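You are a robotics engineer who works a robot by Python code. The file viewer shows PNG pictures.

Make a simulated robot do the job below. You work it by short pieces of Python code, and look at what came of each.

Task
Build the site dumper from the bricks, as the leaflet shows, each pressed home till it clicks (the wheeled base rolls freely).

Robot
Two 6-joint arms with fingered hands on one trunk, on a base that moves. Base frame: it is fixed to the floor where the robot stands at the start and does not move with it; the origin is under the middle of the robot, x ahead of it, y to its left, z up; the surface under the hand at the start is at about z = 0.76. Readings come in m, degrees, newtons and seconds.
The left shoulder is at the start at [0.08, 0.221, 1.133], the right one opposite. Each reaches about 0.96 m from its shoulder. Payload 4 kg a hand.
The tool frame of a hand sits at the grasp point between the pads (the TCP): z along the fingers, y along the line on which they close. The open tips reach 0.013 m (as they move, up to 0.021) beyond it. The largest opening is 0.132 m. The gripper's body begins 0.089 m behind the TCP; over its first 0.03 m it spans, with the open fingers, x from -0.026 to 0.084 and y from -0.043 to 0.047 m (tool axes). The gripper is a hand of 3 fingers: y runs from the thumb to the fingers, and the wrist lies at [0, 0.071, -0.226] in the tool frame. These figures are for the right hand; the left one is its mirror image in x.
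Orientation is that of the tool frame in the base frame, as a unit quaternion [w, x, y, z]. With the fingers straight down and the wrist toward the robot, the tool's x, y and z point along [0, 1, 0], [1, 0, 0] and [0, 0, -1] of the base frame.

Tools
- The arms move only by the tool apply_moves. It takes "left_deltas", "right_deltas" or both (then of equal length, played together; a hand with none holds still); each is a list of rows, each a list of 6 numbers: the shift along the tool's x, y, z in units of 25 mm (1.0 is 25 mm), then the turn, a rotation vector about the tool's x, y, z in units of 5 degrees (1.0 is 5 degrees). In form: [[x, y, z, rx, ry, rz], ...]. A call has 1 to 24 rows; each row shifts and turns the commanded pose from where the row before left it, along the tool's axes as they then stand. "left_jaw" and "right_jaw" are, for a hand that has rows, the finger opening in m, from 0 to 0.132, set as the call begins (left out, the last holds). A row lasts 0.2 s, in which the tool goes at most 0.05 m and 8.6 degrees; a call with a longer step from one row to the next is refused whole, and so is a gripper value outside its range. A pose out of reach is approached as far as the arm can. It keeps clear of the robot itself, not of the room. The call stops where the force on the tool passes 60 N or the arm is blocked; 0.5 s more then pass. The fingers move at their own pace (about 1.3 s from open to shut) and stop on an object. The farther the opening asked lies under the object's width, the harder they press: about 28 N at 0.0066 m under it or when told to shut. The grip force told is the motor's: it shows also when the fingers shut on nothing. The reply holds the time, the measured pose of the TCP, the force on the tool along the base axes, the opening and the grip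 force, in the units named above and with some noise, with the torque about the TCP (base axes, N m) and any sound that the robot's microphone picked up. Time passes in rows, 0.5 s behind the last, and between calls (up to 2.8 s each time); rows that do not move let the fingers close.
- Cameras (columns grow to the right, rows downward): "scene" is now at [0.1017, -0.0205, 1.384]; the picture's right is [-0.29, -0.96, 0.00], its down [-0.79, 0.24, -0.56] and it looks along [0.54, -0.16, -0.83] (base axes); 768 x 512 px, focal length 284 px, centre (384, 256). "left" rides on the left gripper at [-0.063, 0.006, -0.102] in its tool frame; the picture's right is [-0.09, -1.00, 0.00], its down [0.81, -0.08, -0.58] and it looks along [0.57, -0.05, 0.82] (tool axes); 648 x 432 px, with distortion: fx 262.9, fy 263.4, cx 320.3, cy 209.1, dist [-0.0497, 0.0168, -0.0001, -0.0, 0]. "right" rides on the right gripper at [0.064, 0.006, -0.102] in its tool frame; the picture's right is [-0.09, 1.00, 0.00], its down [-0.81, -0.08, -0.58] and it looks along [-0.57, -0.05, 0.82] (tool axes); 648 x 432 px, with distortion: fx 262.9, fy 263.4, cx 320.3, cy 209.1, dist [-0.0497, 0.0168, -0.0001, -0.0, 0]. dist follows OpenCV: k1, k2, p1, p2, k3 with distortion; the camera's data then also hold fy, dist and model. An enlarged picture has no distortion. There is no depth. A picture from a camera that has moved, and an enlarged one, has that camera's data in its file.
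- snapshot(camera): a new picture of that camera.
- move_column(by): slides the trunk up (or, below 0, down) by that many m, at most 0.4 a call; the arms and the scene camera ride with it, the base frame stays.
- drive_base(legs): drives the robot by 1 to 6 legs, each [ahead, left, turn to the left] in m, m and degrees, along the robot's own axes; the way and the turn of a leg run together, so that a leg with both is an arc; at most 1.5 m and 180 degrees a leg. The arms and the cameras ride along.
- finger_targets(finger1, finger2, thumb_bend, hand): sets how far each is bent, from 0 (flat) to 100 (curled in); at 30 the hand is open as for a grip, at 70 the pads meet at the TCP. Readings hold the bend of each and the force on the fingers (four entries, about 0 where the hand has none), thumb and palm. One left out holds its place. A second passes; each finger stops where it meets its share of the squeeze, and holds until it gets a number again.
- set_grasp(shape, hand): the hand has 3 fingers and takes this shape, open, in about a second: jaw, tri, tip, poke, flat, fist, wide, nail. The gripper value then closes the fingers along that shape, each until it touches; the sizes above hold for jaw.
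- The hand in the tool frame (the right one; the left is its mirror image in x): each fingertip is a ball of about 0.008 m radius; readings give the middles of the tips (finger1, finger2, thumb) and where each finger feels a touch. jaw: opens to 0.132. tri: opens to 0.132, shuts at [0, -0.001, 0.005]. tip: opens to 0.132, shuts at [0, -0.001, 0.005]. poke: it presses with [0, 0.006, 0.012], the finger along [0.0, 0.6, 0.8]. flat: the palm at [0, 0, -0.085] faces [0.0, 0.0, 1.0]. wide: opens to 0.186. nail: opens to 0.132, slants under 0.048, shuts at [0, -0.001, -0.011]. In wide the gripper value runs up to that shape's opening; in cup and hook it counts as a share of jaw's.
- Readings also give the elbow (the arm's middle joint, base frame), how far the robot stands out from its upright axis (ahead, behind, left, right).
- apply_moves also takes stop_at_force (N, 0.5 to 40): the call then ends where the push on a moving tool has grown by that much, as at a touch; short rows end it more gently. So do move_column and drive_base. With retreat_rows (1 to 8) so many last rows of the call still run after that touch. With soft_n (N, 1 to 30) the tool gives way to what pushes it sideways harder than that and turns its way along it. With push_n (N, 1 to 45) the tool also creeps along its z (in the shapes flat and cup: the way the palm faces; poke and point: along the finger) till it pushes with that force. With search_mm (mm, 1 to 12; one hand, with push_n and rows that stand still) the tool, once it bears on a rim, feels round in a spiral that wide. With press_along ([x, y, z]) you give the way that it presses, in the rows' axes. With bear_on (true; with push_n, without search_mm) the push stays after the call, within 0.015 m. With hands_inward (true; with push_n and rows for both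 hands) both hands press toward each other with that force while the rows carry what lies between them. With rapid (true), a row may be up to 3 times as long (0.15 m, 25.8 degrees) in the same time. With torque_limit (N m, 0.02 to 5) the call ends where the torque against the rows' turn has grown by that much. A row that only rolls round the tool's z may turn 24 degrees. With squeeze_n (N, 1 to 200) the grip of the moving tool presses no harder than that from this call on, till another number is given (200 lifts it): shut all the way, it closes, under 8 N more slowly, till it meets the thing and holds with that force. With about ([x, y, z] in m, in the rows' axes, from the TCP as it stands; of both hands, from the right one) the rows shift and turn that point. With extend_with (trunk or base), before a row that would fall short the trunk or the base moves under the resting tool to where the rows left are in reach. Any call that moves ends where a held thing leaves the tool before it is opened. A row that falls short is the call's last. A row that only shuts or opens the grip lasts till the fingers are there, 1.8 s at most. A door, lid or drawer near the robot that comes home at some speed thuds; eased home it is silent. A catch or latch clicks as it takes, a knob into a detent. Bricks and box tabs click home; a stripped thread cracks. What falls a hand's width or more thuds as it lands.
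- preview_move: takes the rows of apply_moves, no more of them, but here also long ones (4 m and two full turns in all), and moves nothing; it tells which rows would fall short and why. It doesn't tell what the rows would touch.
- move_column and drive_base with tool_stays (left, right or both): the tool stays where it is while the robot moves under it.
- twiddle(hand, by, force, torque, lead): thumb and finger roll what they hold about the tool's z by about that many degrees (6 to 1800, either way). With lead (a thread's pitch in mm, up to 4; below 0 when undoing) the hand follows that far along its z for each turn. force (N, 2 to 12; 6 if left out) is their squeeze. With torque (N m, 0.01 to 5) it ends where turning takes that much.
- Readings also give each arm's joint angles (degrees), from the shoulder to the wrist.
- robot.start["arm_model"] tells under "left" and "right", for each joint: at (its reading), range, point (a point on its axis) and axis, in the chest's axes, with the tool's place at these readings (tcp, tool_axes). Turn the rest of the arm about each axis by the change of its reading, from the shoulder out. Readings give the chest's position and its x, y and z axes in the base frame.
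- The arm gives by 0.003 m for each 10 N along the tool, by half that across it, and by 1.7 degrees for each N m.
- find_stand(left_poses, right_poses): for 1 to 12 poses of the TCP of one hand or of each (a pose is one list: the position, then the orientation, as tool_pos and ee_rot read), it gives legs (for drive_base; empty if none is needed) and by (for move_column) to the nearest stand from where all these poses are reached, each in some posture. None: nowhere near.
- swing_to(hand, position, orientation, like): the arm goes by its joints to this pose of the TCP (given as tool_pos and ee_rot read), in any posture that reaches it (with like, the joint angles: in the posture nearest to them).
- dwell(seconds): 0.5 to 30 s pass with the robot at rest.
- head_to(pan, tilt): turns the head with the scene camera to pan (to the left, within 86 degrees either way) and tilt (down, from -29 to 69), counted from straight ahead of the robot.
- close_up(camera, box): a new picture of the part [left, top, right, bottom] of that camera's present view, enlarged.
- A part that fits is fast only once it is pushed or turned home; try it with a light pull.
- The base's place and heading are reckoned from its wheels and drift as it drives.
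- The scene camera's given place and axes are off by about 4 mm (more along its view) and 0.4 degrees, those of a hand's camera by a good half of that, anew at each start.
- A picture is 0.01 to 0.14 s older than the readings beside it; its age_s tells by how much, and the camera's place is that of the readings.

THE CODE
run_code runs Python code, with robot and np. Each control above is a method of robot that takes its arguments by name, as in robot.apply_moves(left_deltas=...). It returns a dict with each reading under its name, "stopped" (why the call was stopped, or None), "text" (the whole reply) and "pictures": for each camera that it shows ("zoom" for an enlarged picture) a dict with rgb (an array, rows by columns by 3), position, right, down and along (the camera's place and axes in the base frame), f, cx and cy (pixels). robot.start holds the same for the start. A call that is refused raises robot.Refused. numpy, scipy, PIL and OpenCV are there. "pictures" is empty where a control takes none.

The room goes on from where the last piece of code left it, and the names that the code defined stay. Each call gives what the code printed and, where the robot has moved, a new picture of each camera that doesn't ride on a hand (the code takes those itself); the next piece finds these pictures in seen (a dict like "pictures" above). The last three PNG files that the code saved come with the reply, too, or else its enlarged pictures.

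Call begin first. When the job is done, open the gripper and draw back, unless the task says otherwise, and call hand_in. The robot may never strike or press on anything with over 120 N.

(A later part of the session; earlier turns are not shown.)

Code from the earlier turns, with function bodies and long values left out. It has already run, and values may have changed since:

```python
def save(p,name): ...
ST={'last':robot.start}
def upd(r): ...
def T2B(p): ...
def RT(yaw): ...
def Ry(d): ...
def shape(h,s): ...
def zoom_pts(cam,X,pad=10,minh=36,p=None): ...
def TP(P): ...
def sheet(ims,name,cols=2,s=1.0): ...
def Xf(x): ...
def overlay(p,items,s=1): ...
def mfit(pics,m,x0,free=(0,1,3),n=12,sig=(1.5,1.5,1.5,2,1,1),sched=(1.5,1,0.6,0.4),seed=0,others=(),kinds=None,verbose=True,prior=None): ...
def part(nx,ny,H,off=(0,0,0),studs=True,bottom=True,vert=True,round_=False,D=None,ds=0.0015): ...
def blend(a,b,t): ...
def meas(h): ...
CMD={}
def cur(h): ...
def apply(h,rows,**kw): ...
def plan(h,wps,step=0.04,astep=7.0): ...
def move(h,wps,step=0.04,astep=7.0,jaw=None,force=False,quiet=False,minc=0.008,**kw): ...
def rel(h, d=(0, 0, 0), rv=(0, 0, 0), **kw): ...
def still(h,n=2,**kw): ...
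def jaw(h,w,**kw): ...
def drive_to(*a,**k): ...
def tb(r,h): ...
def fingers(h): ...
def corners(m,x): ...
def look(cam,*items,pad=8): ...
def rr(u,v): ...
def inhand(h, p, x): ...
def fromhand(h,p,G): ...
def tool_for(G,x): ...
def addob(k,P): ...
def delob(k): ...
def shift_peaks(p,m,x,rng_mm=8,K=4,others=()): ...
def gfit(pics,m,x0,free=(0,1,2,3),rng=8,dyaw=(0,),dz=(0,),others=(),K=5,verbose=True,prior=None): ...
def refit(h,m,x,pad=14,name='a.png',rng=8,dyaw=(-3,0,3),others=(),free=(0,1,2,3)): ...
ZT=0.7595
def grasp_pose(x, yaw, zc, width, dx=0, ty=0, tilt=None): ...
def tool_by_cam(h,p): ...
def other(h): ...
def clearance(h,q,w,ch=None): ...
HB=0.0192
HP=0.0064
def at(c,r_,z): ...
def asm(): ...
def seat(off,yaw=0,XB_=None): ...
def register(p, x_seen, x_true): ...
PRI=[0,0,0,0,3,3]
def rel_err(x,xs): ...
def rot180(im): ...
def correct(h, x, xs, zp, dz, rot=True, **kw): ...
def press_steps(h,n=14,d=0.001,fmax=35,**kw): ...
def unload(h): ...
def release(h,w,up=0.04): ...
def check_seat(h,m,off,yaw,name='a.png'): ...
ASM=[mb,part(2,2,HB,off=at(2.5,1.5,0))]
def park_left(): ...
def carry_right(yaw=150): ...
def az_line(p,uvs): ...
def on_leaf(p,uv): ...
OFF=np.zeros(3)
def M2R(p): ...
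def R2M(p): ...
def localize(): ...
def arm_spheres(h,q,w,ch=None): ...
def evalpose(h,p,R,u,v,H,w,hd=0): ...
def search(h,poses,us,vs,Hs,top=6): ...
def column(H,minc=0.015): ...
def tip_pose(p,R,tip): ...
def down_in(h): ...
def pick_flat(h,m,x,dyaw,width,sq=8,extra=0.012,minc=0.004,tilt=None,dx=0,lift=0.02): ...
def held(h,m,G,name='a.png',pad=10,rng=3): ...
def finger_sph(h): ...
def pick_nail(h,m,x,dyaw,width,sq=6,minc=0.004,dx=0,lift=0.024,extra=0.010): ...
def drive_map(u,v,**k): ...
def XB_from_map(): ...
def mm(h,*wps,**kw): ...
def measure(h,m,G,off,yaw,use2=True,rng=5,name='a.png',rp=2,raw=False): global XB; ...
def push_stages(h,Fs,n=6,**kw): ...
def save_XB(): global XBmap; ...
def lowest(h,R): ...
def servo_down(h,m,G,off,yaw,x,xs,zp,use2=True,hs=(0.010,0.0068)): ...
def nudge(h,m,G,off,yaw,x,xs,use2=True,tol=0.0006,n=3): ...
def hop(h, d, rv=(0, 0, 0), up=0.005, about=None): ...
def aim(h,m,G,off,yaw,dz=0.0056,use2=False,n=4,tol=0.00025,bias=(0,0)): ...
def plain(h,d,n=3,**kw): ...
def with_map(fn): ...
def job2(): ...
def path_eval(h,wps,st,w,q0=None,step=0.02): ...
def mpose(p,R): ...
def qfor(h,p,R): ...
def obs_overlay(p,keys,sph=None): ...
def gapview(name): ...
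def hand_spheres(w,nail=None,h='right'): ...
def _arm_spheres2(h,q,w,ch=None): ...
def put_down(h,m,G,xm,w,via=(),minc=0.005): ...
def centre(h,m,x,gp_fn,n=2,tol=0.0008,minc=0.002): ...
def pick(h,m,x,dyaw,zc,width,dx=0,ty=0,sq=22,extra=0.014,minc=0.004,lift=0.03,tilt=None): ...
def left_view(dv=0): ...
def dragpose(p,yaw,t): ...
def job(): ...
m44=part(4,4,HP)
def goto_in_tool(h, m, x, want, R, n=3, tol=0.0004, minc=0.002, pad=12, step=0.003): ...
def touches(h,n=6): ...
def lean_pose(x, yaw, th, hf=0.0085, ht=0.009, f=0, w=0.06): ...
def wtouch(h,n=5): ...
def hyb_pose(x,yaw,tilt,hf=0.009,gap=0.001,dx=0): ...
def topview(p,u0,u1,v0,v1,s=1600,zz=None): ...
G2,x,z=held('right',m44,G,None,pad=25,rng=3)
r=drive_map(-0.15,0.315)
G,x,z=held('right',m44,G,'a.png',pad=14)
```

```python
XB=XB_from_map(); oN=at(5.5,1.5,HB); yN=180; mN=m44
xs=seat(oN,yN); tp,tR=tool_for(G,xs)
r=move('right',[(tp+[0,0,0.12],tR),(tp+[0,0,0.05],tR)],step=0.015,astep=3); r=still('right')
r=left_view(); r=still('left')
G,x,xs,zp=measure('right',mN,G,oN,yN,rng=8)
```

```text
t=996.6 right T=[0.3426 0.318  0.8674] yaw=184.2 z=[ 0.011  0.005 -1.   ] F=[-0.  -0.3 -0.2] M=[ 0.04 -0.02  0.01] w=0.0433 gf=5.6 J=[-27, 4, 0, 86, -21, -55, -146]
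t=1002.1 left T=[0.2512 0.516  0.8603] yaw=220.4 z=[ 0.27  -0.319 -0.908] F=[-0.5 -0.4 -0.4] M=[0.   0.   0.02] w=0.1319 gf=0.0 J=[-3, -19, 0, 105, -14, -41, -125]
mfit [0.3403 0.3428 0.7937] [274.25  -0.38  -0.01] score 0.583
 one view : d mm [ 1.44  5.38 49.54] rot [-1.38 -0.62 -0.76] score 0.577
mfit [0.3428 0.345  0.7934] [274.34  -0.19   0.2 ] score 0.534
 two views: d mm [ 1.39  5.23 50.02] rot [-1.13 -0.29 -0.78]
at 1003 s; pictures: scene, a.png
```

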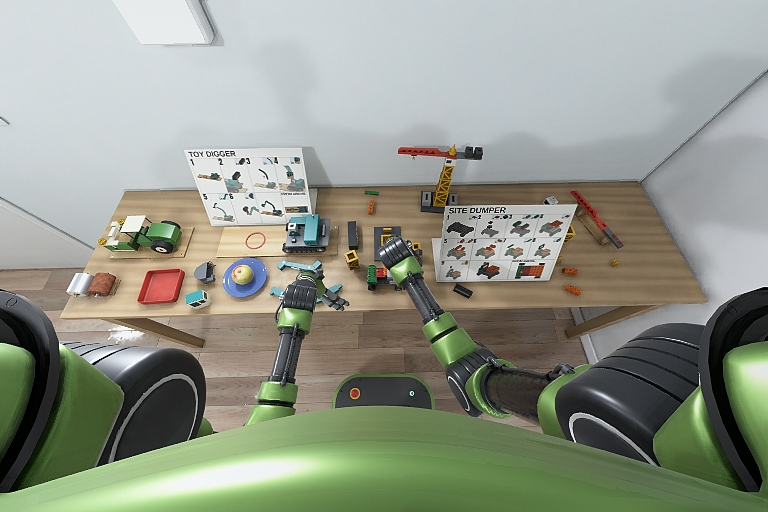

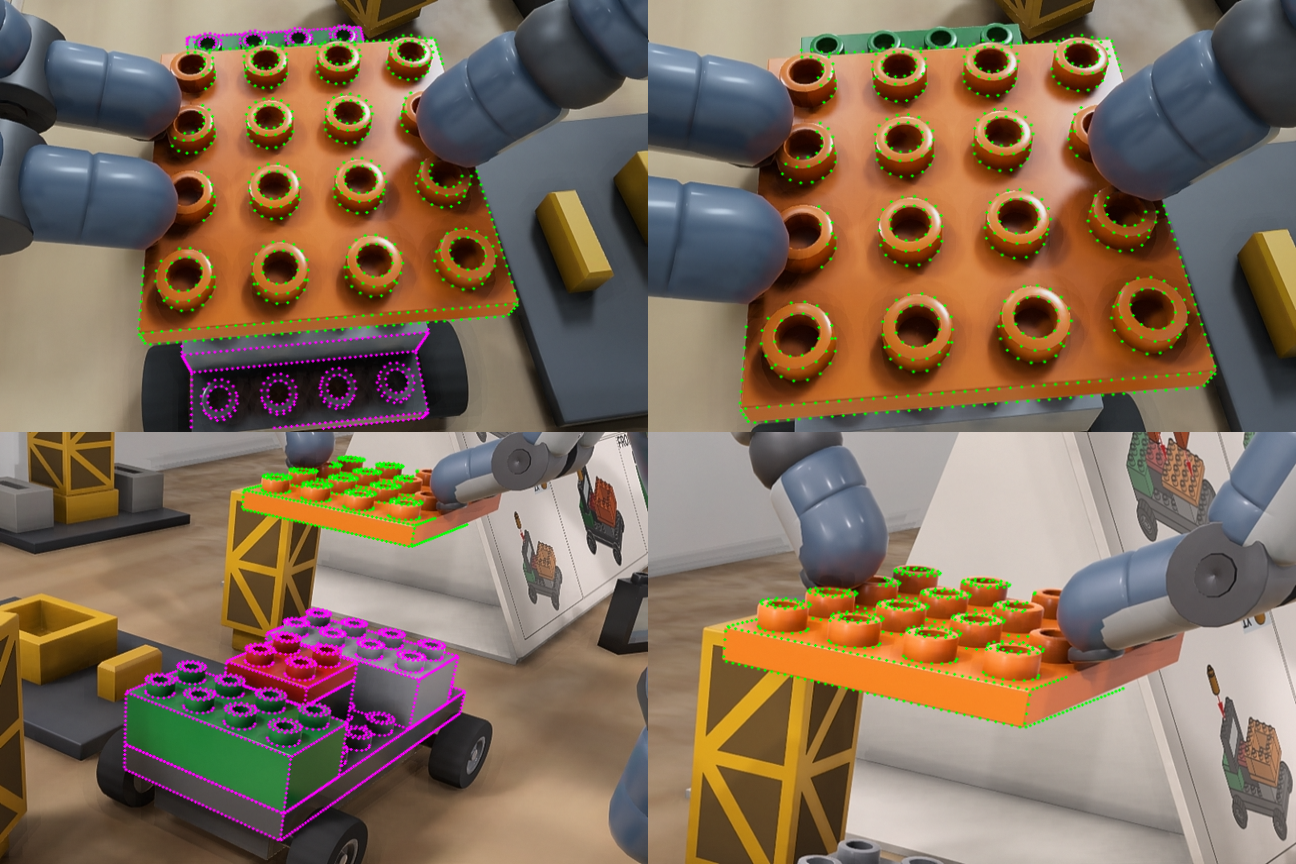

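```python
def left_only(h,m,x,off,yaw,rng=3):
    o=other(h); A=asm(); zb=look(o,(A,XB),(m,x),pad=6); zq=look(o,(m,x),pad=8)
    xb=gfit([zb],A,XB+ST.get('d2',np.zeros(6)),free=range(6),rng=rng,others=[(m,x)],prior=PRI,K=3,verbose=False)
    zq=register(zq,xb,XB); x2=mfit([zq],m,x,free=range(6),n=6,sig=(.4,.4,.5,.7,1,1),sched=(1,.6,.35),others=[(A,XB)],verbose=False)
    e=rel_err(x2,seat(off,yaw)); print(' left only: d mm',np.round(e[0]*1e3,2),'rot',np.round(e[1],2))
d,rv=rel_err(x,xs)
r=hop('right',np.r_[-d[0],-d[1]-0.002,0.025-d[2]],-rv*np.array([.5,.5,1]),up=0.0,about=G[0])
G,x,xs,zp=measure('right',mN,G,oN,yN,rng=4,name=None)
d,rv=rel_err(x,xs)
r=hop('right',np.r_[-d[0],-d[1]-0.002,0.014-d[2]],-rv*np.array([.5,.5,1]),up=0.0,about=G[0])
G,x,xs,zp=measure('right',mN,G,oN,yN,rng=3); left_only('right',mN,x,oN,yN)
```

```text
mfit [0.3416 0.3431 0.7922] [274.24  -0.06  -0.2 ] score 0.621
 one view : d mm [ 0.63 -3.52 25.67] rot [-1.34 -0.35 -0.29] score 0.588
mfit [0.343  0.3448 0.7933] [274.41  -0.19   0.17] score 0.517
 two views: d mm [ 0.6  -3.67 25.93] rot [-1.4  -0.15 -0.3 ]
mfit [0.3407 0.3426 0.7925] [274.24  -0.05  -0.01] score 0.624
 one view : d mm [ 0.03 -1.37 14.26] rot [-0.84 -0.28  0.21] score 0.587
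mfit [0.3431 0.3447 0.7933] [274.39  -0.22   0.21] score 0.508
 two views: d mm [ 0.01 -1.5  14.44] rot [-0.98 -0.3   0.18]
 left only: d mm [ 1.66 -4.09 13.6 ] rot [-1.31 -0.42  0.45]
at 1006 s; pictures: scene, a.png
```

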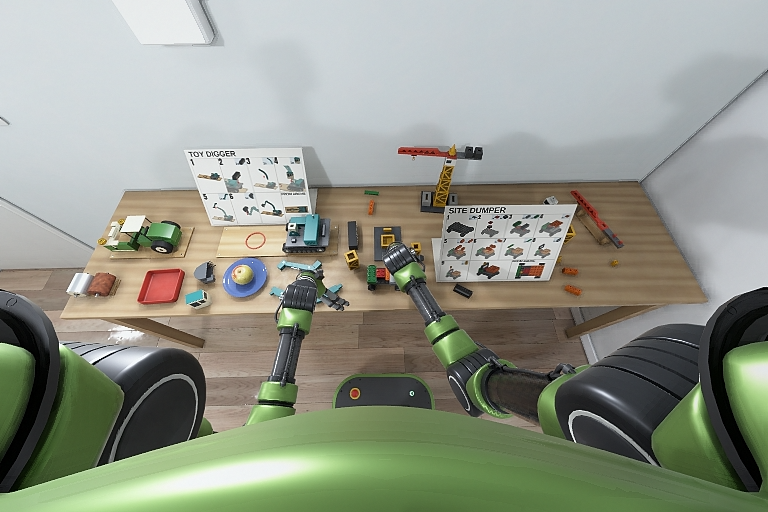

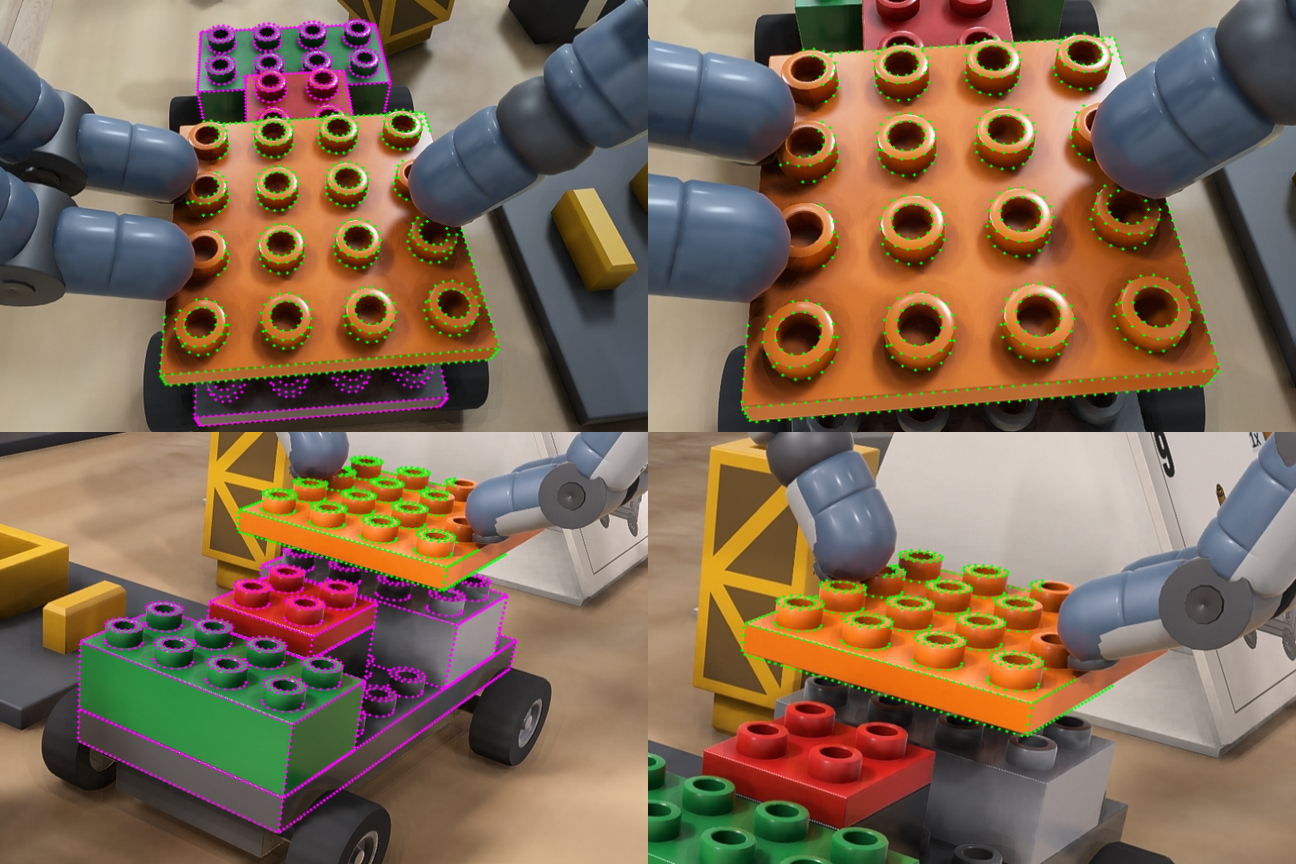

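```python
d,rv=rel_err(x,xs)
r=hop('right',np.r_[-d[0],0,0.0085-d[2]],-rv*np.array([1,.7,.7]),up=0.0,about=G[0])
G,x,xs,zp=measure('right',mN,G,oN,yN,rng=3,name=None)
d,rv=rel_err(x,xs)
r=hop('right',np.r_[-d[0],-d[1]-0.0009,0.0056-d[2]],(0,0,0),up=0.002)
G,x,xs,zp=measure('right',mN,G,oN,yN,rng=3,raw=True); tb(ST['last'],'right')
```

```text
mfit [0.3403 0.3425 0.7917] [274.25  -0.05  -0.09] score 0.628
 one view : d mm [ 0.26 -0.78  8.66] rot [0.32 0.02 0.2 ] score 0.588
mfit [0.343  0.3447 0.7934] [274.38  -0.23   0.28] score 0.509
 two views: d mm [ 0.24 -0.9   8.84] rot [0.18 0.11 0.19]
mfit [0.3412 0.3423 0.7917] [274.23  -0.04  -0.15] score 0.634
 one view : d mm [ 1.51 -0.76  5.52] rot [0.25 0.04 0.21] score 0.587
mfit [0.3431 0.3446 0.7933] [274.37  -0.21   0.28] score 0.513
 two views: d mm [ 1.52 -0.84  5.63] rot [ 0.15 -0.03  0.15]
t=1009.3 right T=[0.3438 0.3107 0.8232] yaw=185.2 z=[ 0.003  0.039 -0.999] F=[ 0.5 -1.3 -0.3] M=[-0.01 -0.    0.  ] w=0.0436 gf=5.1 J=[-25, 4, 0, 79, -19, -46, -146]
at 1009 s; pictures: scene, a.png
```

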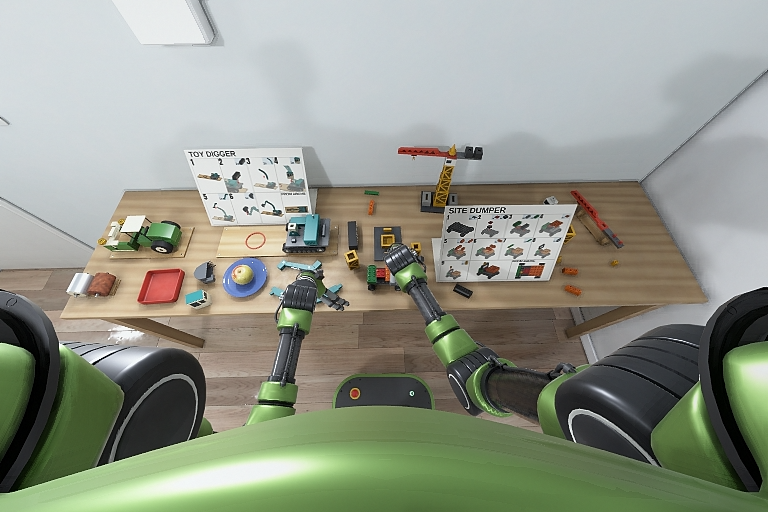

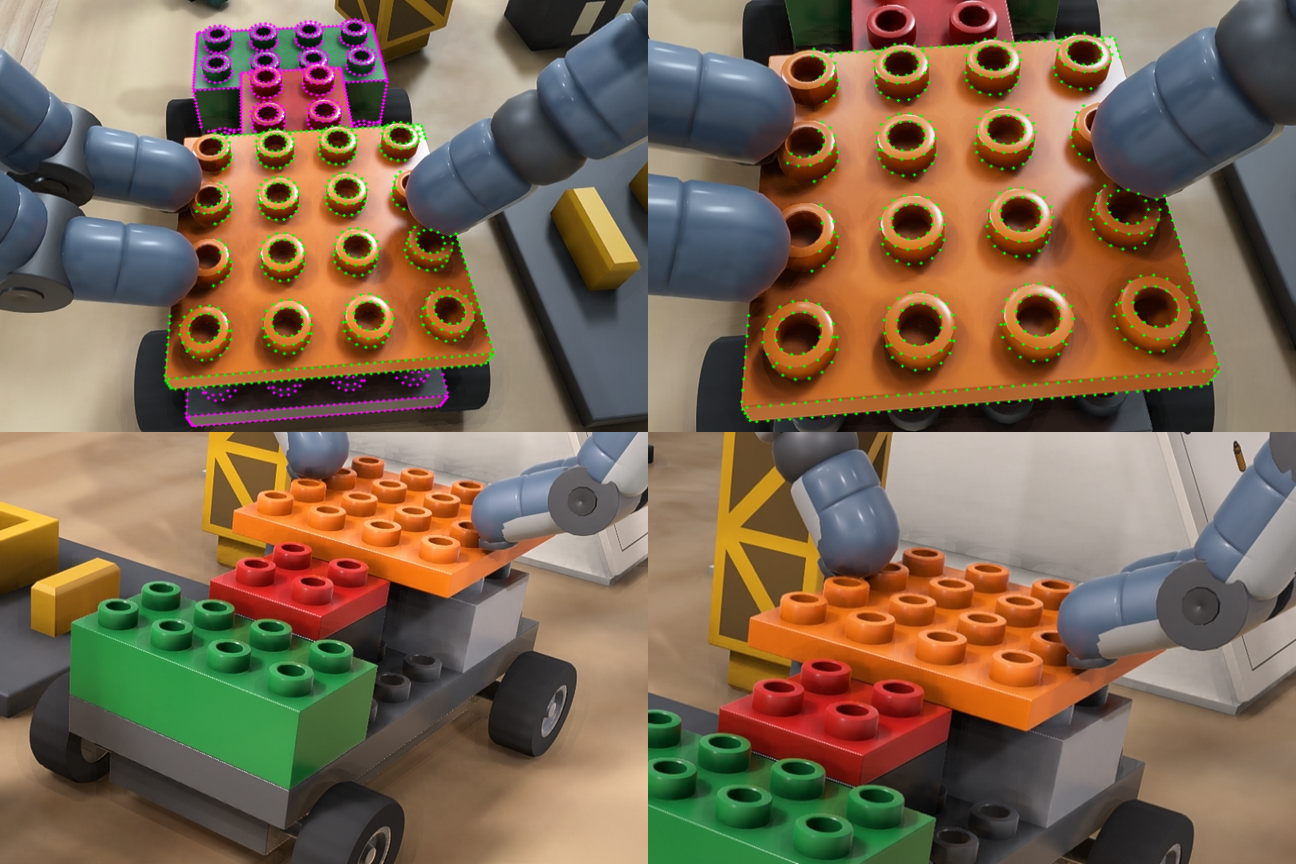

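```python
for k in range(5):
    d,rv=rel_err(x,xs); e=d[:2]-np.array([0,0.0001])
    if np.abs(e).max()<0.0003: break
    r=plain('right',np.r_[-e*0.7,(0.0054-d[2])*0.5],n=2)
    G,x,xs,zp=measure('right',mN,G,oN,yN,rng=2,name=None)
```

```text
t=1010.1 right T=[0.3401 0.3123 0.8228] yaw=185.2 z=[ 0.003  0.039 -0.999] F=[ 0.4 -0.5 -0.4] M=[ 0.02 -0.    0.04] w=0.0436 gf=5.6 J=[-25, 4, 0, 79, -20, -47, -146]
mfit [0.3409 0.3425 0.7921] [274.25   0.05  -0.16] score 0.627
 one view : d mm [-0.95  0.34  5.73] rot [0.24 0.1  0.23] score 0.592
mfit [0.343  0.3446 0.7933] [274.37  -0.2    0.26] score 0.515
 two views: d mm [-0.94  0.24  5.87] rot [ 0.13 -0.03  0.15]
t=1011.0 right T=[0.3413 0.3111 0.8219] yaw=185.2 z=[ 0.003  0.039 -0.999] F=[0.2 0.3 0.6] M=[-0.   -0.02 -0.02] w=0.0436 gf=4.8 J=[-25, 4, 0, 79, -19, -46, -146]
mfit [0.341  0.3427 0.7915] [274.19  -0.11  -0.07] score 0.630
 one view : d mm [-0.07 -0.27  5.08] rot [ 0.27 -0.03  0.2 ] score 0.590
mfit [0.3432 0.3445 0.7932] [274.35  -0.23   0.3 ] score 0.512
 two views: d mm [-0.08 -0.36  5.19] rot [ 0.15 -0.06  0.16]
t=1012.0 right T=[0.3412 0.3111 0.8219] yaw=185.2 z=[ 0.003  0.039 -0.999] F=[-0.6 -0.5  0.1] M=[ 0.   -0.01 -0.01] w=0.0436 gf=4.5 J=[-25, 4, 0, 79, -20, -46, -146]
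mfit [0.3411 0.3427 0.7915] [274.17  -0.11  -0.16] score 0.631
 one view : d mm [-0.12 -0.26  5.03] rot [0.27 0.06 0.22] score 0.590
mfit [0.3434 0.344  0.793 ] [274.32  -0.21   0.36] score 0.507
 two views: d mm [-0.11 -0.4   5.21] rot [ 0.09 -0.05  0.15]
t=1013.3 right T=[0.3414 0.3123 0.8224] yaw=185.2 z=[ 0.003  0.039 -0.999] F=[ 0.8 -0.5 -0.3] M=[ 0.02 -0.02  0.  ] w=0.0434 gf=5.3 J=[-25, 4, 0, 79, -20, -46, -146]
mfit [0.3406 0.3429 0.7915] [274.19   0.02  -0.02] score 0.630
 one view : d mm [0.82 0.37 5.1 ] rot [ 1.31 -0.27  0.14] score 0.595
mfit [0.3433 0.3448 0.793 ] [274.32  -0.21   0.34] score 0.509
 two views: d mm [0.81 0.28 5.23] rot [ 1.17 -0.28  0.11]
t=1014.1 right T=[0.3391 0.311  0.8219] yaw=185.2 z=[ 0.003  0.039 -0.999] F=[-0.5  0.7 -0.8] M=[-0.01  0.02  0.  ] w=0.0434 gf=4.7 J=[-25, 4, 0, 79, -20, -47, -146]
mfit [0.3402 0.3434 0.7931] [274.25  -0.03  -0.1 ] score 0.631
 one view : d mm [-1.02 -0.76  4.96] rot [ 1.27 -0.2   0.17] score 0.599
mfit [0.343  0.3455 0.7933] [274.38  -0.2    0.32] score 0.511
 two views: d mm [-1.03 -0.83  5.06] rot [ 1.17 -0.25  0.13]
at 1014 s; pictures: scene, 2630_zoom.png, 2632_zoom.png, 2634_zoom.png
```

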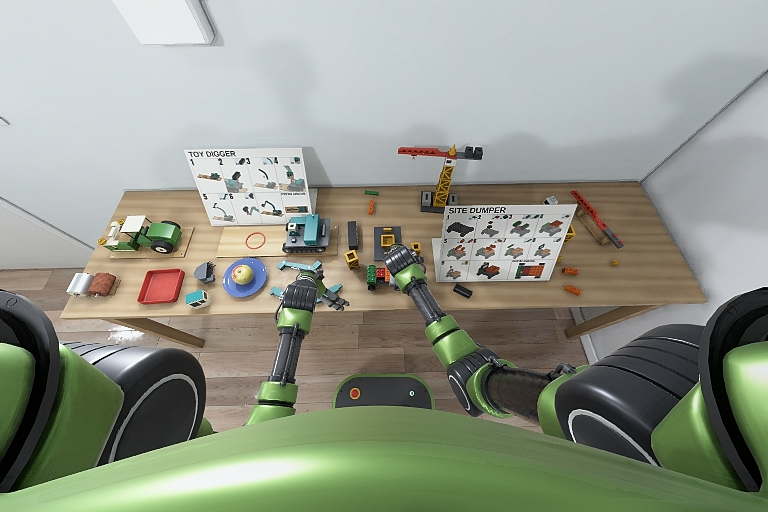

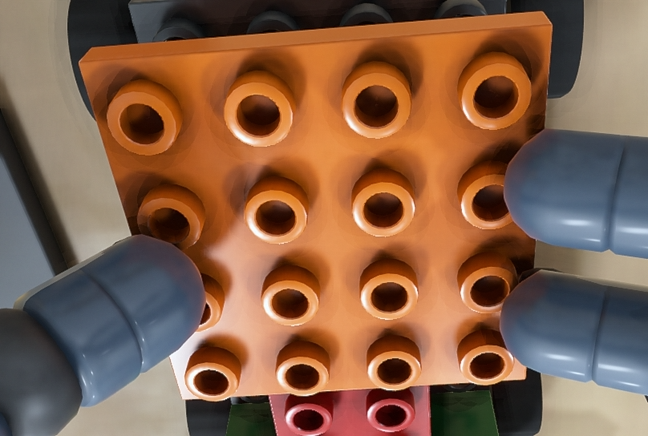

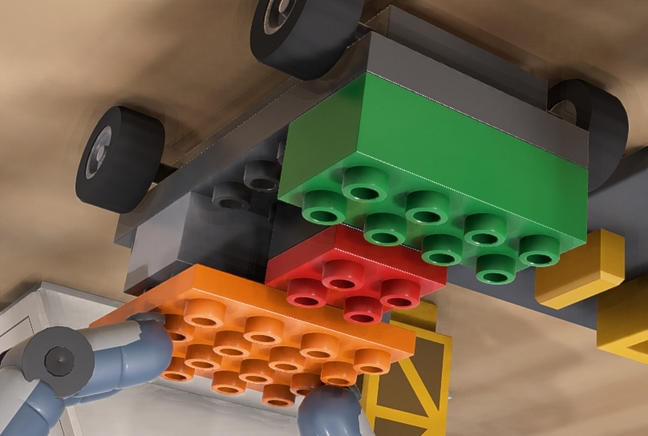

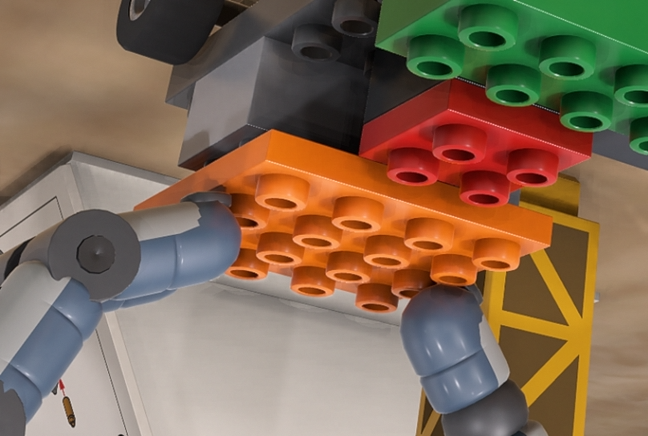

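```python
def creep(h,m,G,off,yaw,x,xs,bias=(0,0),dz=0.0052,n=8,tol=0.00035,use2=False,g=0.35):
    for k in range(n):
        d,rv=rel_err(x,xs); e=d[:2]-np.array(bias)
        if np.abs(e).max()<tol: break
        st=np.clip(-e*g,-0.0004,0.0004); p,R=cur(h); dd=T2B(np.r_[st,np.clip((dz-d[2])*0.3,-0.0004,0.0004)])
        r=upd(robot.apply_moves(**{h+'_deltas':[list(map(float,np.r_[R.T@dd/0.025,0,0,0])),[0]*6]})); CMD[h]=(p+dd,R)
        G,x,xs,zp=measure(h,m,G,off,yaw,use2=use2,rng=2,name=None)
    return G,x,xs
G,x,xs=creep('right',mN,G,oN,yN,x,xs,bias=(0,-0.0001))
```

```text
mfit [0.3412 0.3411 0.7935] [274.35  -0.49  -0.05] score 0.540
 one view : d mm [-1.2   2.49  1.97] rot [ 1.72 -0.19  0.01] score 0.597
mfit [0.3407 0.3438 0.7919] [274.22   0.11  -0.17] score 0.633
 one view : d mm [ 0.06 -1.25  4.94] rot [ 1.26 -0.15  0.19] score 0.594
mfit [0.3404 0.3433 0.7916] [274.22   0.03  -0.11] score 0.632
 one view : d mm [-0.3  -1.21  5.15] rot [ 1.24 -0.16  0.17] score 0.597
mfit [0.3407 0.3452 0.791 ] [274.19  -0.05  -0.19] score 0.632
 one view : d mm [-0.96 -0.27  5.35] rot [ 1.31 -0.14  0.16] score 0.602
mfit [0.3415 0.3431 0.7919] [274.28   0.02  -0.02] score 0.629
 one view : d mm [-0.55 -0.16  5.16] rot [ 1.33 -0.25  0.16] score 0.598
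mfit [0.3416 0.3427 0.7922] [274.45  -0.03  -0.06] score 0.633
 one view : d mm [-0.04  0.23  4.36] rot [2.01 1.26 0.01] score 0.596
at 1018 s; pictures: scene, 2665_zoom.png, 2669_zoom.png, 2671_zoom.png
```

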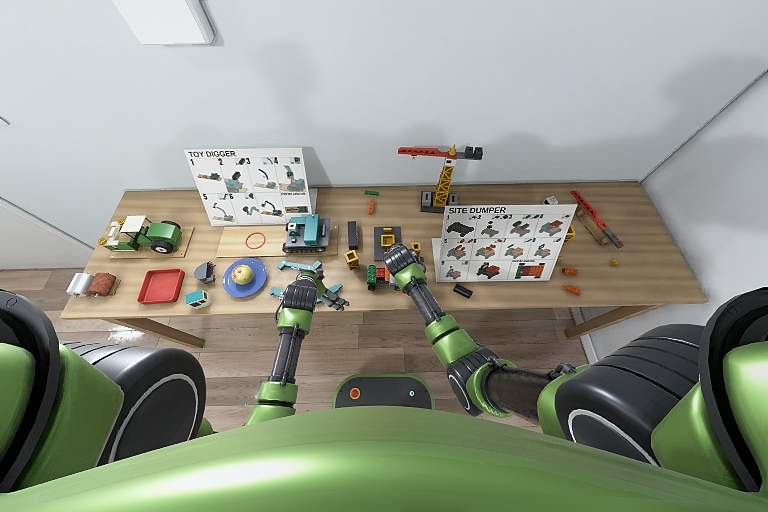

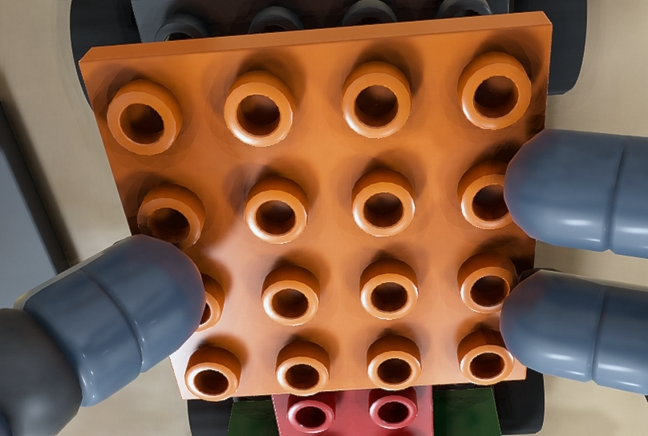

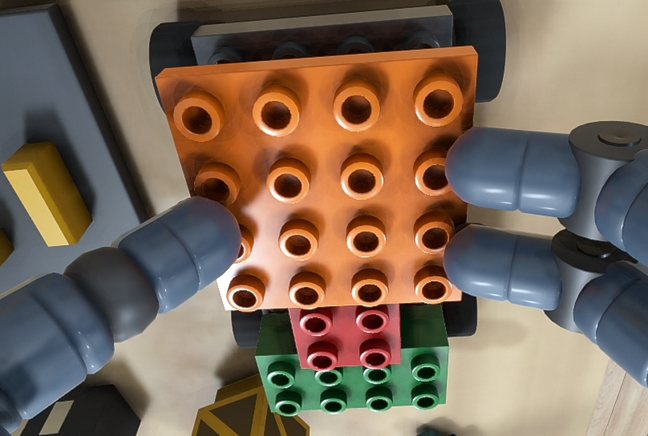

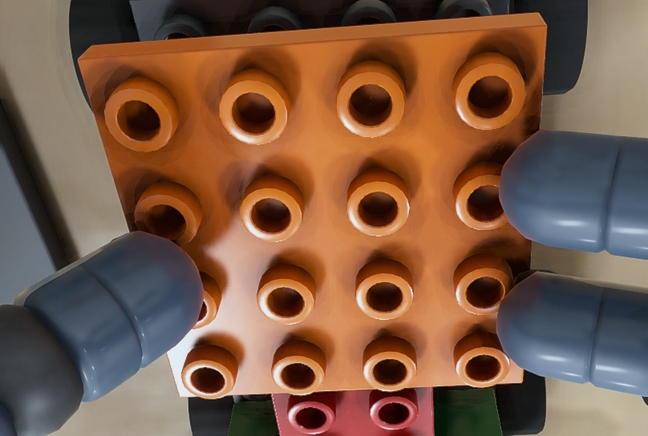

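```python
r=plain('right',(0,0,-0.002),n=3); wtouch('right',2)
r=still('right',5,push_n=3,press_along=down_in('right')); tb(r,'right')
G,x,xs,zp=measure('right',mN,G,oN,yN,rng=2,raw=True)
```

```text
t=1018.8 right T=[0.3407 0.3126 0.8223] yaw=185.2 z=[ 0.006  0.04  -0.999] F=[-0.6  0.2  1.2] M=[-0.03 -0.03  0.02] w=0.042 gf=5.1 J=[-25, 4, 0, 78, -20, -46, -146]
   f1 h 69.5 tip [12.6 30.7 -9.2] touch off (world) [ 4.2  5.3 -5.8] r 8.9 ang 40
   f2 h 72.2 tip [-11.6  29.1 -10.9] touch off (world) [ 4.6 -2.1 -7.6] r 9.1 ang 56
   th h 72.2 tip [  0.4 -30.8 -10.8] touch off (world) [ 0.6 -1.5 -9.8] r 9.9 ang 81
   forces [2.8 2.8 0.  0.  7.  0. ] F [ 1.2 -0.3  3.4] w 0.0421 gf 5.2
t=1021.5 right T=[0.3406 0.3139 0.8206] yaw=185.3 z=[ 0.006  0.04  -0.999] F=[0.7 0.2 2.9] M=[-0.03 -0.04  0.06] w=0.0429 gf=5.1 J=[-25, 5, 0, 78, -20, -46, -146]
mfit [0.341  0.3446 0.7907] [274.62  -0.12  -0.05] score 0.632
 one view : d mm [0.   0.17 3.52] rot [ 1.88  0.81 -0.07] score 0.596
mfit [0.3439 0.3459 0.7932] [274.79  -0.22   0.34] score 0.512
 two views: d mm [0.   0.07 3.66] rot [ 1.75  0.74 -0.12]
at 1022 s; pictures: scene, a.png
```

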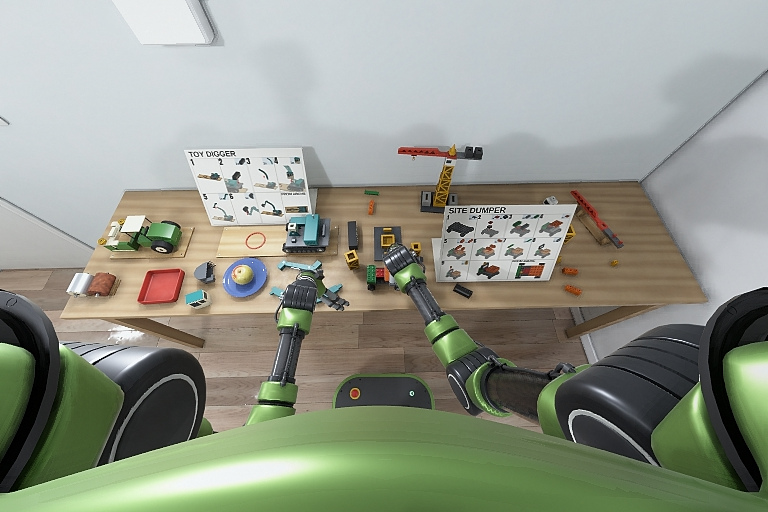

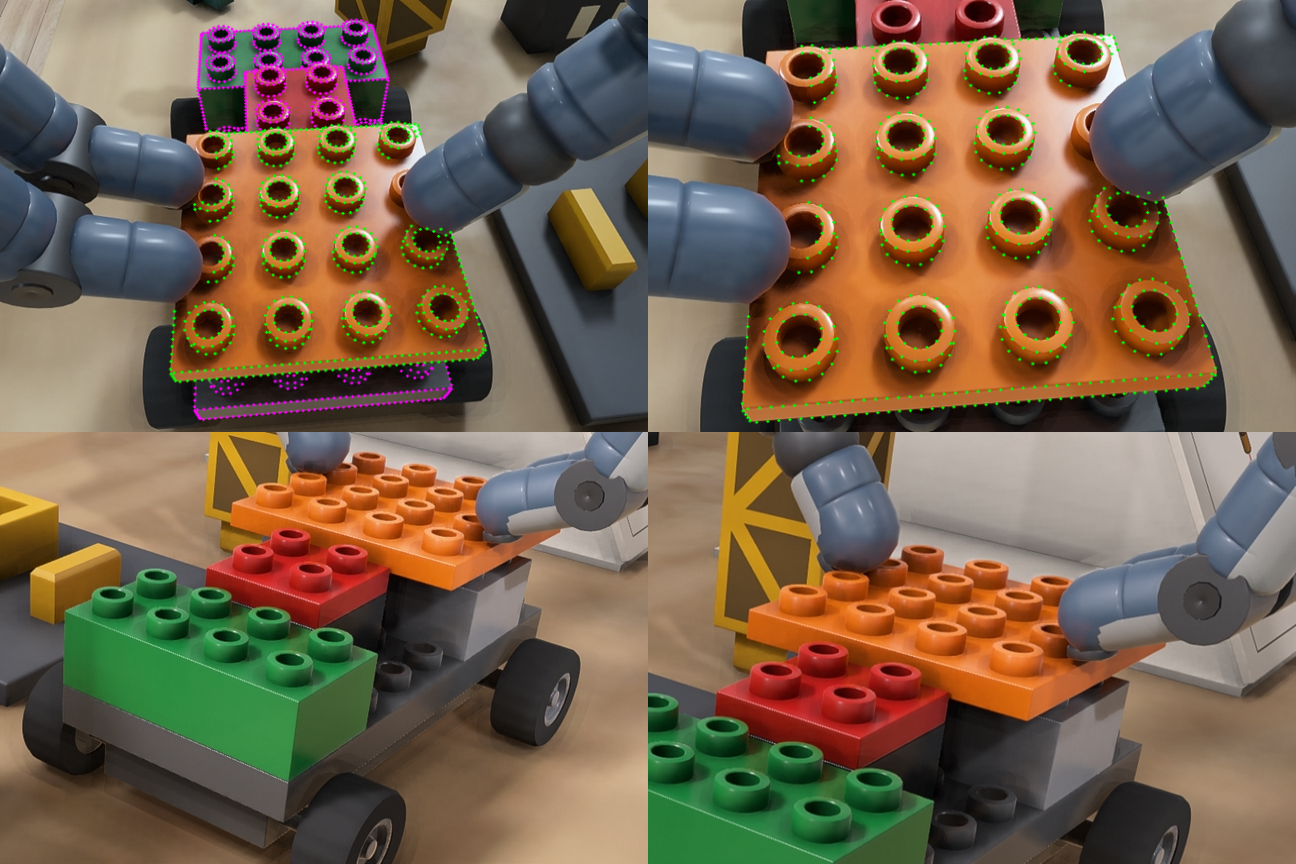

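```python
p,R=cur('right'); rvt=R.T@T2B(np.array([-1.9,-0.4,0]))/5
r=apply('right',[list(map(float,np.r_[0,0,0,rvt/2]))]*2+[[0]*6]*3,about=[float(v) for v in G[0]],push_n=5,press_along=down_in('right')); tb(r,'right')
G,x,xs,zp=measure('right',mN,G,oN,yN,rng=2,name=None)
r=push_stages('right',(10,16,22,28))
G,x,xs,zp=measure('right',mN,G,oN,yN,rng=2,raw=True)
```

```text
t=1022.9 right T=[0.3417 0.3126 0.8202] yaw=185.1 z=[ 0.009  0.006 -1.   ] F=[0.1 0.9 2.9] M=[ 0.   -0.04  0.01] w=0.0429 gf=4.7 J=[-26, 5, 0, 78, -22, -47, -144]
mfit [0.3416 0.3458 0.79  ] [274.43   0.85  -0.18] score 0.560
 one view : d mm [ 0.02 -2.41  6.31] rot [-0.11  0.51  0.05] score 0.598
mfit [0.3439 0.3464 0.7933] [274.69  -0.24   0.26] score 0.514
 two views: d mm [-0.03 -2.58  6.61] rot [-0.25  0.78  0.09]
t=1024.2 right T=[0.3428 0.3143 0.819 ] yaw=185.1 z=[ 0.01   0.008 -1.   ] F=[-1.6  0.2  9.3] M=[ 0.01 -0.01  0.  ] w=0.0434 gf=4.7 J=[-26, 5, 0, 77, -22, -47, -144]
  tips [[0.0115, 0.0302, -0.0115], [-0.012, 0.0302, -0.0108], [-0.0001, -0.0306, -0.0126]] forces [4.4, 4.9, 0.0, 0.1, 9.4, 0.1] touch [[0.0088, 0.026, -0.0029], [-0.0093, 0.0261, -0.0037], [0.002, -0.0293, -0.0033]]
t=1025.8 right T=[0.3423 0.3153 0.8184] yaw=185.1 z=[ 0.011  0.012 -1.   ] F=[-1.7 -0.2 15.5] M=[0.02 0.05 0.  ] w=0.0449 gf=5.1 J=[-26, 5, 0, 77, -22, -46, -144]
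  tips [[0.0115, 0.0302, -0.0115], [-0.012, 0.0302, -0.0108], [0.0001, -0.032, -0.0136]] forces [6.5, 7.0, 0.0, 0.0, 12.4, 0.0] touch [[0.0084, 0.0258, -0.0033], [-0.0092, 0.0269, -0.005], [0.0019, -0.0303, -0.0039]]
t=1027.1 right T=[0.3429 0.3151 0.8164] yaw=185.1 z=[ 0.014  0.013 -1.   ] F=[-3.  -0.  20.9] M=[-0.   -0.03  0.02] w=0.0458 gf=4.6 J=[-26, 6, 0, 76, -23, -46, -143]
  tips [[0.0117, 0.0313, -0.0109], [-0.0117, 0.0303, -0.0119], [-0.0001, -0.0299, -0.0127]] forces [7.5, 8.5, 0.1, 0.0, 16.0, 0.1] touch [[0.0085, 0.0274, -0.0045], [-0.0083, 0.0269, -0.0062], [0.0015, -0.0293, -0.004]]
t=1028.5 right T=[0.3421 0.3155 0.8139] yaw=185.1 z=[ 0.014  0.013 -1.   ] F=[-3.7 -1.7 26.7] M=[-0.01  0.09  0.05] w=0.0464 gf=5.1 J=[-26, 6, 0, 75, -23, -46, -143] >> heard: click
  tips [[0.0116, 0.0312, -0.0124], [-0.0117, 0.0303, -0.0119], [-0.0001, -0.0299, -0.0127]] forces [10.6, 10.6, 0.0, 0.0, 17.7, 0.1] touch [[0.0094, 0.0265, -0.0057], [-0.0088, 0.0266, -0.0065], [0.0023, -0.0289, -0.0057]]
mfit [0.3418 0.3454 0.7917] [274.51  -0.06  -0.16] score 0.638
 one view : d mm [-0.02  0.15 -0.17] rot [ 0.29 -0.14  0.02] score 0.594
mfit [0.343  0.348  0.7912] [274.79  -0.11   0.23] score 0.512
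 two views: d mm [-0.01  0.09 -0.1 ] rot [ 0.21 -0.24 -0.03]
at 1029 s; pictures: scene, a.png
```

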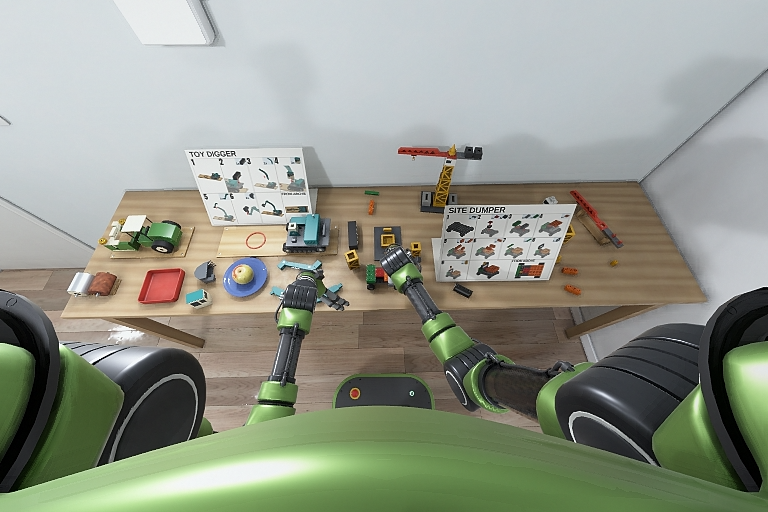

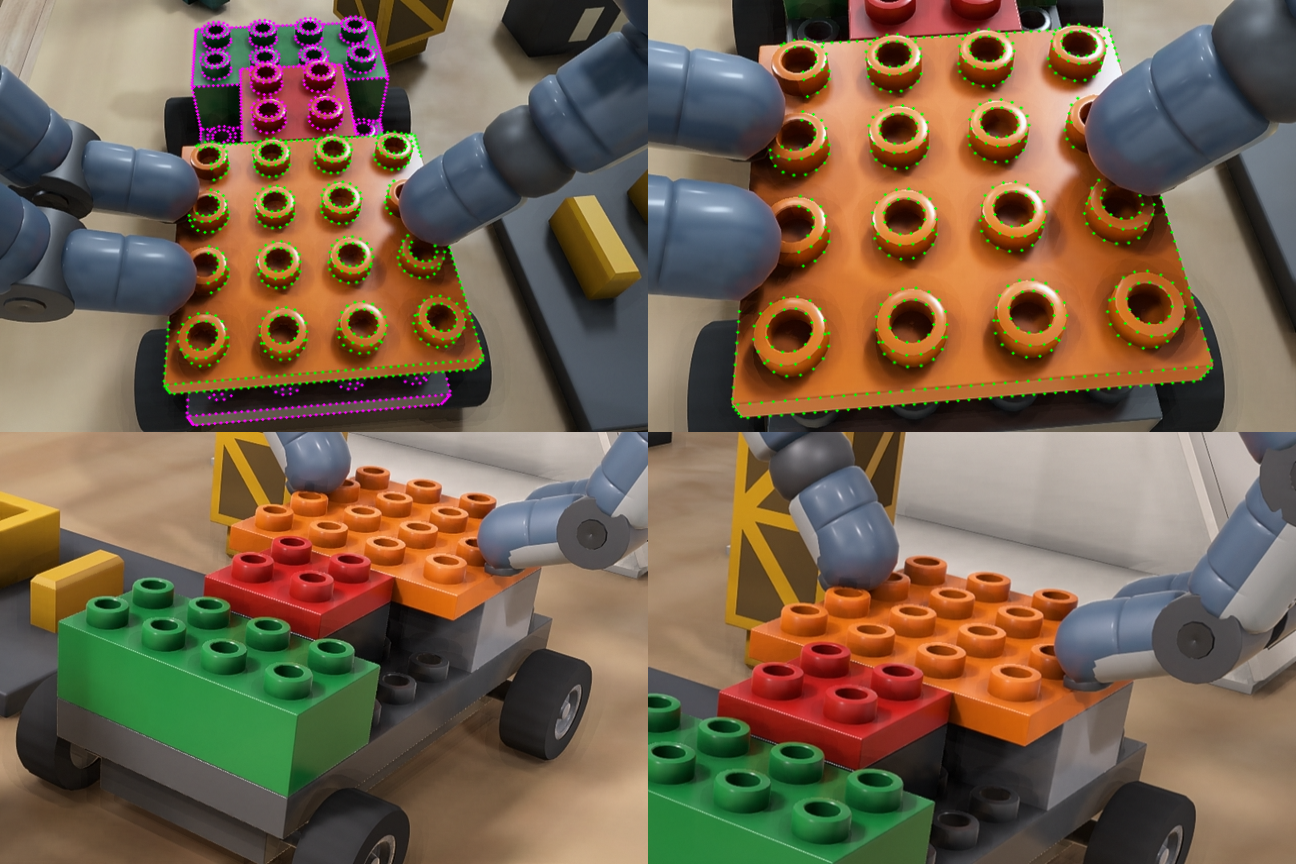

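```python
r=release('right',0.051,0.08)
ASM.append(part(4,4,HP,off=oN)); save_XB()
r=shape('right','jaw'); ST['nail']=False
r=park_left()
r=mm('right',(0.36,0.22,1.0,170))
z=zoom_pts('scene',TP(M2R(np.array([(0.82,0.66,ZT),(0.82,0.15,ZT),(0.28,0.66,ZT),(0.28,0.15,ZT)]))),4); z['cam']='scene'; save(z,'a.png'); zS=z
```

```text
t=1031.1 right T=[0.3424 0.3127 0.8159] yaw=185.1 z=[ 0.007  0.007 -1.   ] F=[ 1.4 -0.8  1.2] M=[-0.02  0.05  0.03] w=0.0443 gf=5.0 J=[-26, 5, 0, 77, -22, -46, -144]
t=1035.4 right T=[0.3394 0.3122 0.8963] yaw=185.1 z=[ 0.006  0.008 -1.   ] F=[ 0.4 -0.9 -0.2] M=[ 0.02 -0.02  0.04] w=0.0506 gf=0.0 J=[-26, 3, 0, 92, -19, -60, -150]
XBmap [  0.3662   0.3034   0.7917 269.261    0.       0.    ]
t=1042.2 left T=[-0.0493  0.9802  1.1761] yaw=287.0 z=[ 0.074  0.026 -0.997] F=[-0.7  0.7 -0.8] M=[ 0.   -0.01 -0.02] w=0.1319 gf=0.0 J=[75, 16, 0, 127, -15, -105, -160]
t=1043.5 right T=[0.342  0.2635 0.9986] yaw=175.4 z=[-0.001 -0.002 -1.   ] F=[ 0.1  0.  -0.1] M=[-0.02  0.    0.  ] w=0.132 gf=0.0 J=[-22, 4, 0, 110, -20, -78, -151]
at 1044 s; pictures: scene, a.png
```

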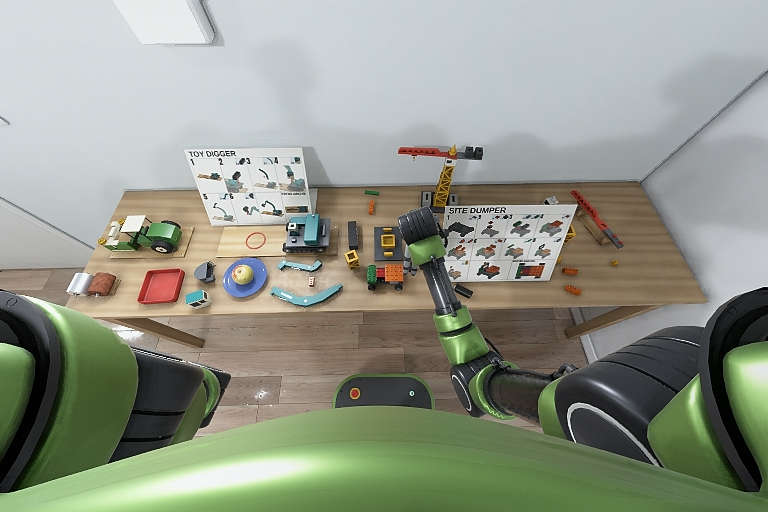

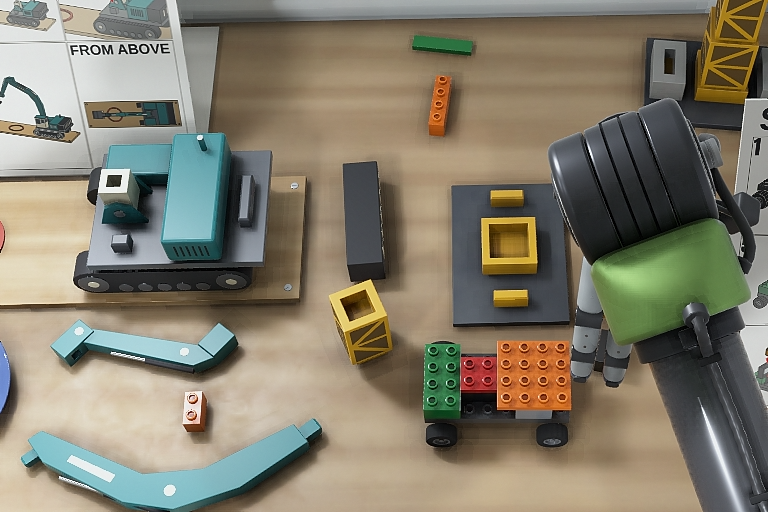

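```python
m14=part(4,1,HB); m12=part(2,1,HB); m13=part(3,1,HB); mT=part(4,1,HP,studs=False)
def sfit(m,um,yaw,name=None,rng=10,dy=(-8,-4,0,4,8)):
    x=np.r_[M2R((um[0],um[1],ZT)),yaw+OFF[2],0,0]; x,z=refit('scene',m,x,pad=12,rng=rng,dyaw=dy,free=(0,1,3),name=name)
    xm=np.r_[R2M(x[:3]),x[3]-OFF[2]]; print(' map',xm); return xm,overlay(z,[(m,x)])
x14m,i1=sfit(m14,(0.69,0.362),0); x12m,i2=sfit(m12,(0.355,0.578),0); xTm,i3=sfit(mT,(0.781,0.359),88)
sheet([i1,i2,i3],'a.png',2)
def job():
    for yaw in (x14m[3]+90,x14m[3]+270):
        print('yaw',yaw)
        search('right',[((x14m[0],x14m[1],0.78),RT(yaw),0.03),((x14m[0],x14m[1],0.83),RT(yaw),0.03)],(-0.05,0.02,0.08,0.14,0.2),(0.3,0.4,0.5,0.6,0.7),(1.32,1.38,1.44,1.5,1.56),top=4)
    for yaw in (90,270):
        print('place yaw',yaw)
        search('right',[((0.366,0.295,0.838),RT(yaw),0.03),((0.366,0.295,0.9),RT(yaw),0.03)],(-0.2,-0.15,-0.1,-0.05),(0.2,0.315,0.4,0.5),(1.38,1.44,1.5,1.56),top=4)
o=OFF.copy(); OFF[:]=0
try: job()
finally: OFF[:]=o
```

```text
mfit [0.6628 0.4315 0.7595] [-1.18  0.    0.  ] score 0.552
 map [ 0.6937  0.3597  0.7595 -6.4206]
mfit [0.3051 0.6168 0.7595] [7.57 0.   0.  ] score 0.577
 map [0.3544 0.5769 0.7595 2.3271]
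mfit [0.7481 0.4376 0.7595] [87.03  0.    0.  ] score 0.635
 map [ 0.7793  0.358   0.7595 81.7822]
yaw 83.57944647202339
   1.85 (0.2, 0.7, 1.5, 30, ('crane', (0.055, 'hand')), 62, [7, 11, 0, 62, -41, -77, -79])
   1.62 (0.14, 0.7, 1.44, 24, ('crane', (0.055, 'hand')), 63, [6, 18, 0, 63, -40, -84, -84])
   1.49 (0.14, 0.7, 1.5, 33, ('crane', (0.055, 'hand')), 44, [6, 23, 0, 44, -42, -73, -75])
   1.48 (0.14, 0.6, 1.5, 26, ('crane', (0.055, 'hand')), 44, [-6, 24, 0, 44, -40, -80, -66])
yaw 263.5794464720234
   0.18 (0.2, 0.7, 1.56, 26, ('crane', (0.005, 'hand')), 28, [25, 26, 0, 28, 39, -73, 53])
   0.15 (0.14, 0.7, 1.5, 25, ('crane', (0.004, 'hand')), 35, [22, 29, 0, 35, 39, -80, 62])
   0.15 (0.2, 0.7, 1.5, 20, ('crane', (0.004, 'hand')), 56, [25, 15, 0, 56, 38, -87, 64])
   0.12 (0.2, 0.6, 1.56, 35, ('crane', (0.003, 'hand')), 43, [12, 16, 0, 43, 43, -71, 65])
place yaw 90
   1.55 (-0.15, 0.5, 1.56, 23, ('mast2', (0.081, 'hand')), 56, [-11, 15, 0, 56, -39, -83, -70])
   1.35 (-0.1, 0.5, 1.56, 20, ('mast2', (0.081, 'hand')), 68, [-13, 6, 0, 68, -39, -86, -71])
   1.32 (-0.2, 0.5, 1.56, 26, ('mast2', (0.081, 'hand')), 39, [-10, 26, 0, 39, -40, -77, -66])
   1.21 (-0.2, 0.5, 1.5, 18, ('mast2', (0.081, 'hand')), 59, [-10, 20, 0, 59, -39, -89, -76])
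place yaw 270
   2.26 (-0.05, 0.2, 1.5, 43, ('mast2', (0.067, 'hand')), 78, [-36, 6, 0, 78, 36, -64, 116])
   2.26 (-0.1, 0.2, 1.5, 42, ('mast2', (0.067, 'hand')), 69, [-32, 13, 0, 69, 37, -64, 111])
   2.26 (-0.15, 0.2, 1.44, 34, ('mast2', (0.067, 'hand')), 71, [-29, 19, 0, 71, 36, -72, 114])
   2.26 (-0.1, 0.2, 1.44, 34, ('mast2', (0.067, 'hand')), 81, [-32, 12, 0, 81, 35, -73, 118])
at 1044 s; pictures: a.png
```

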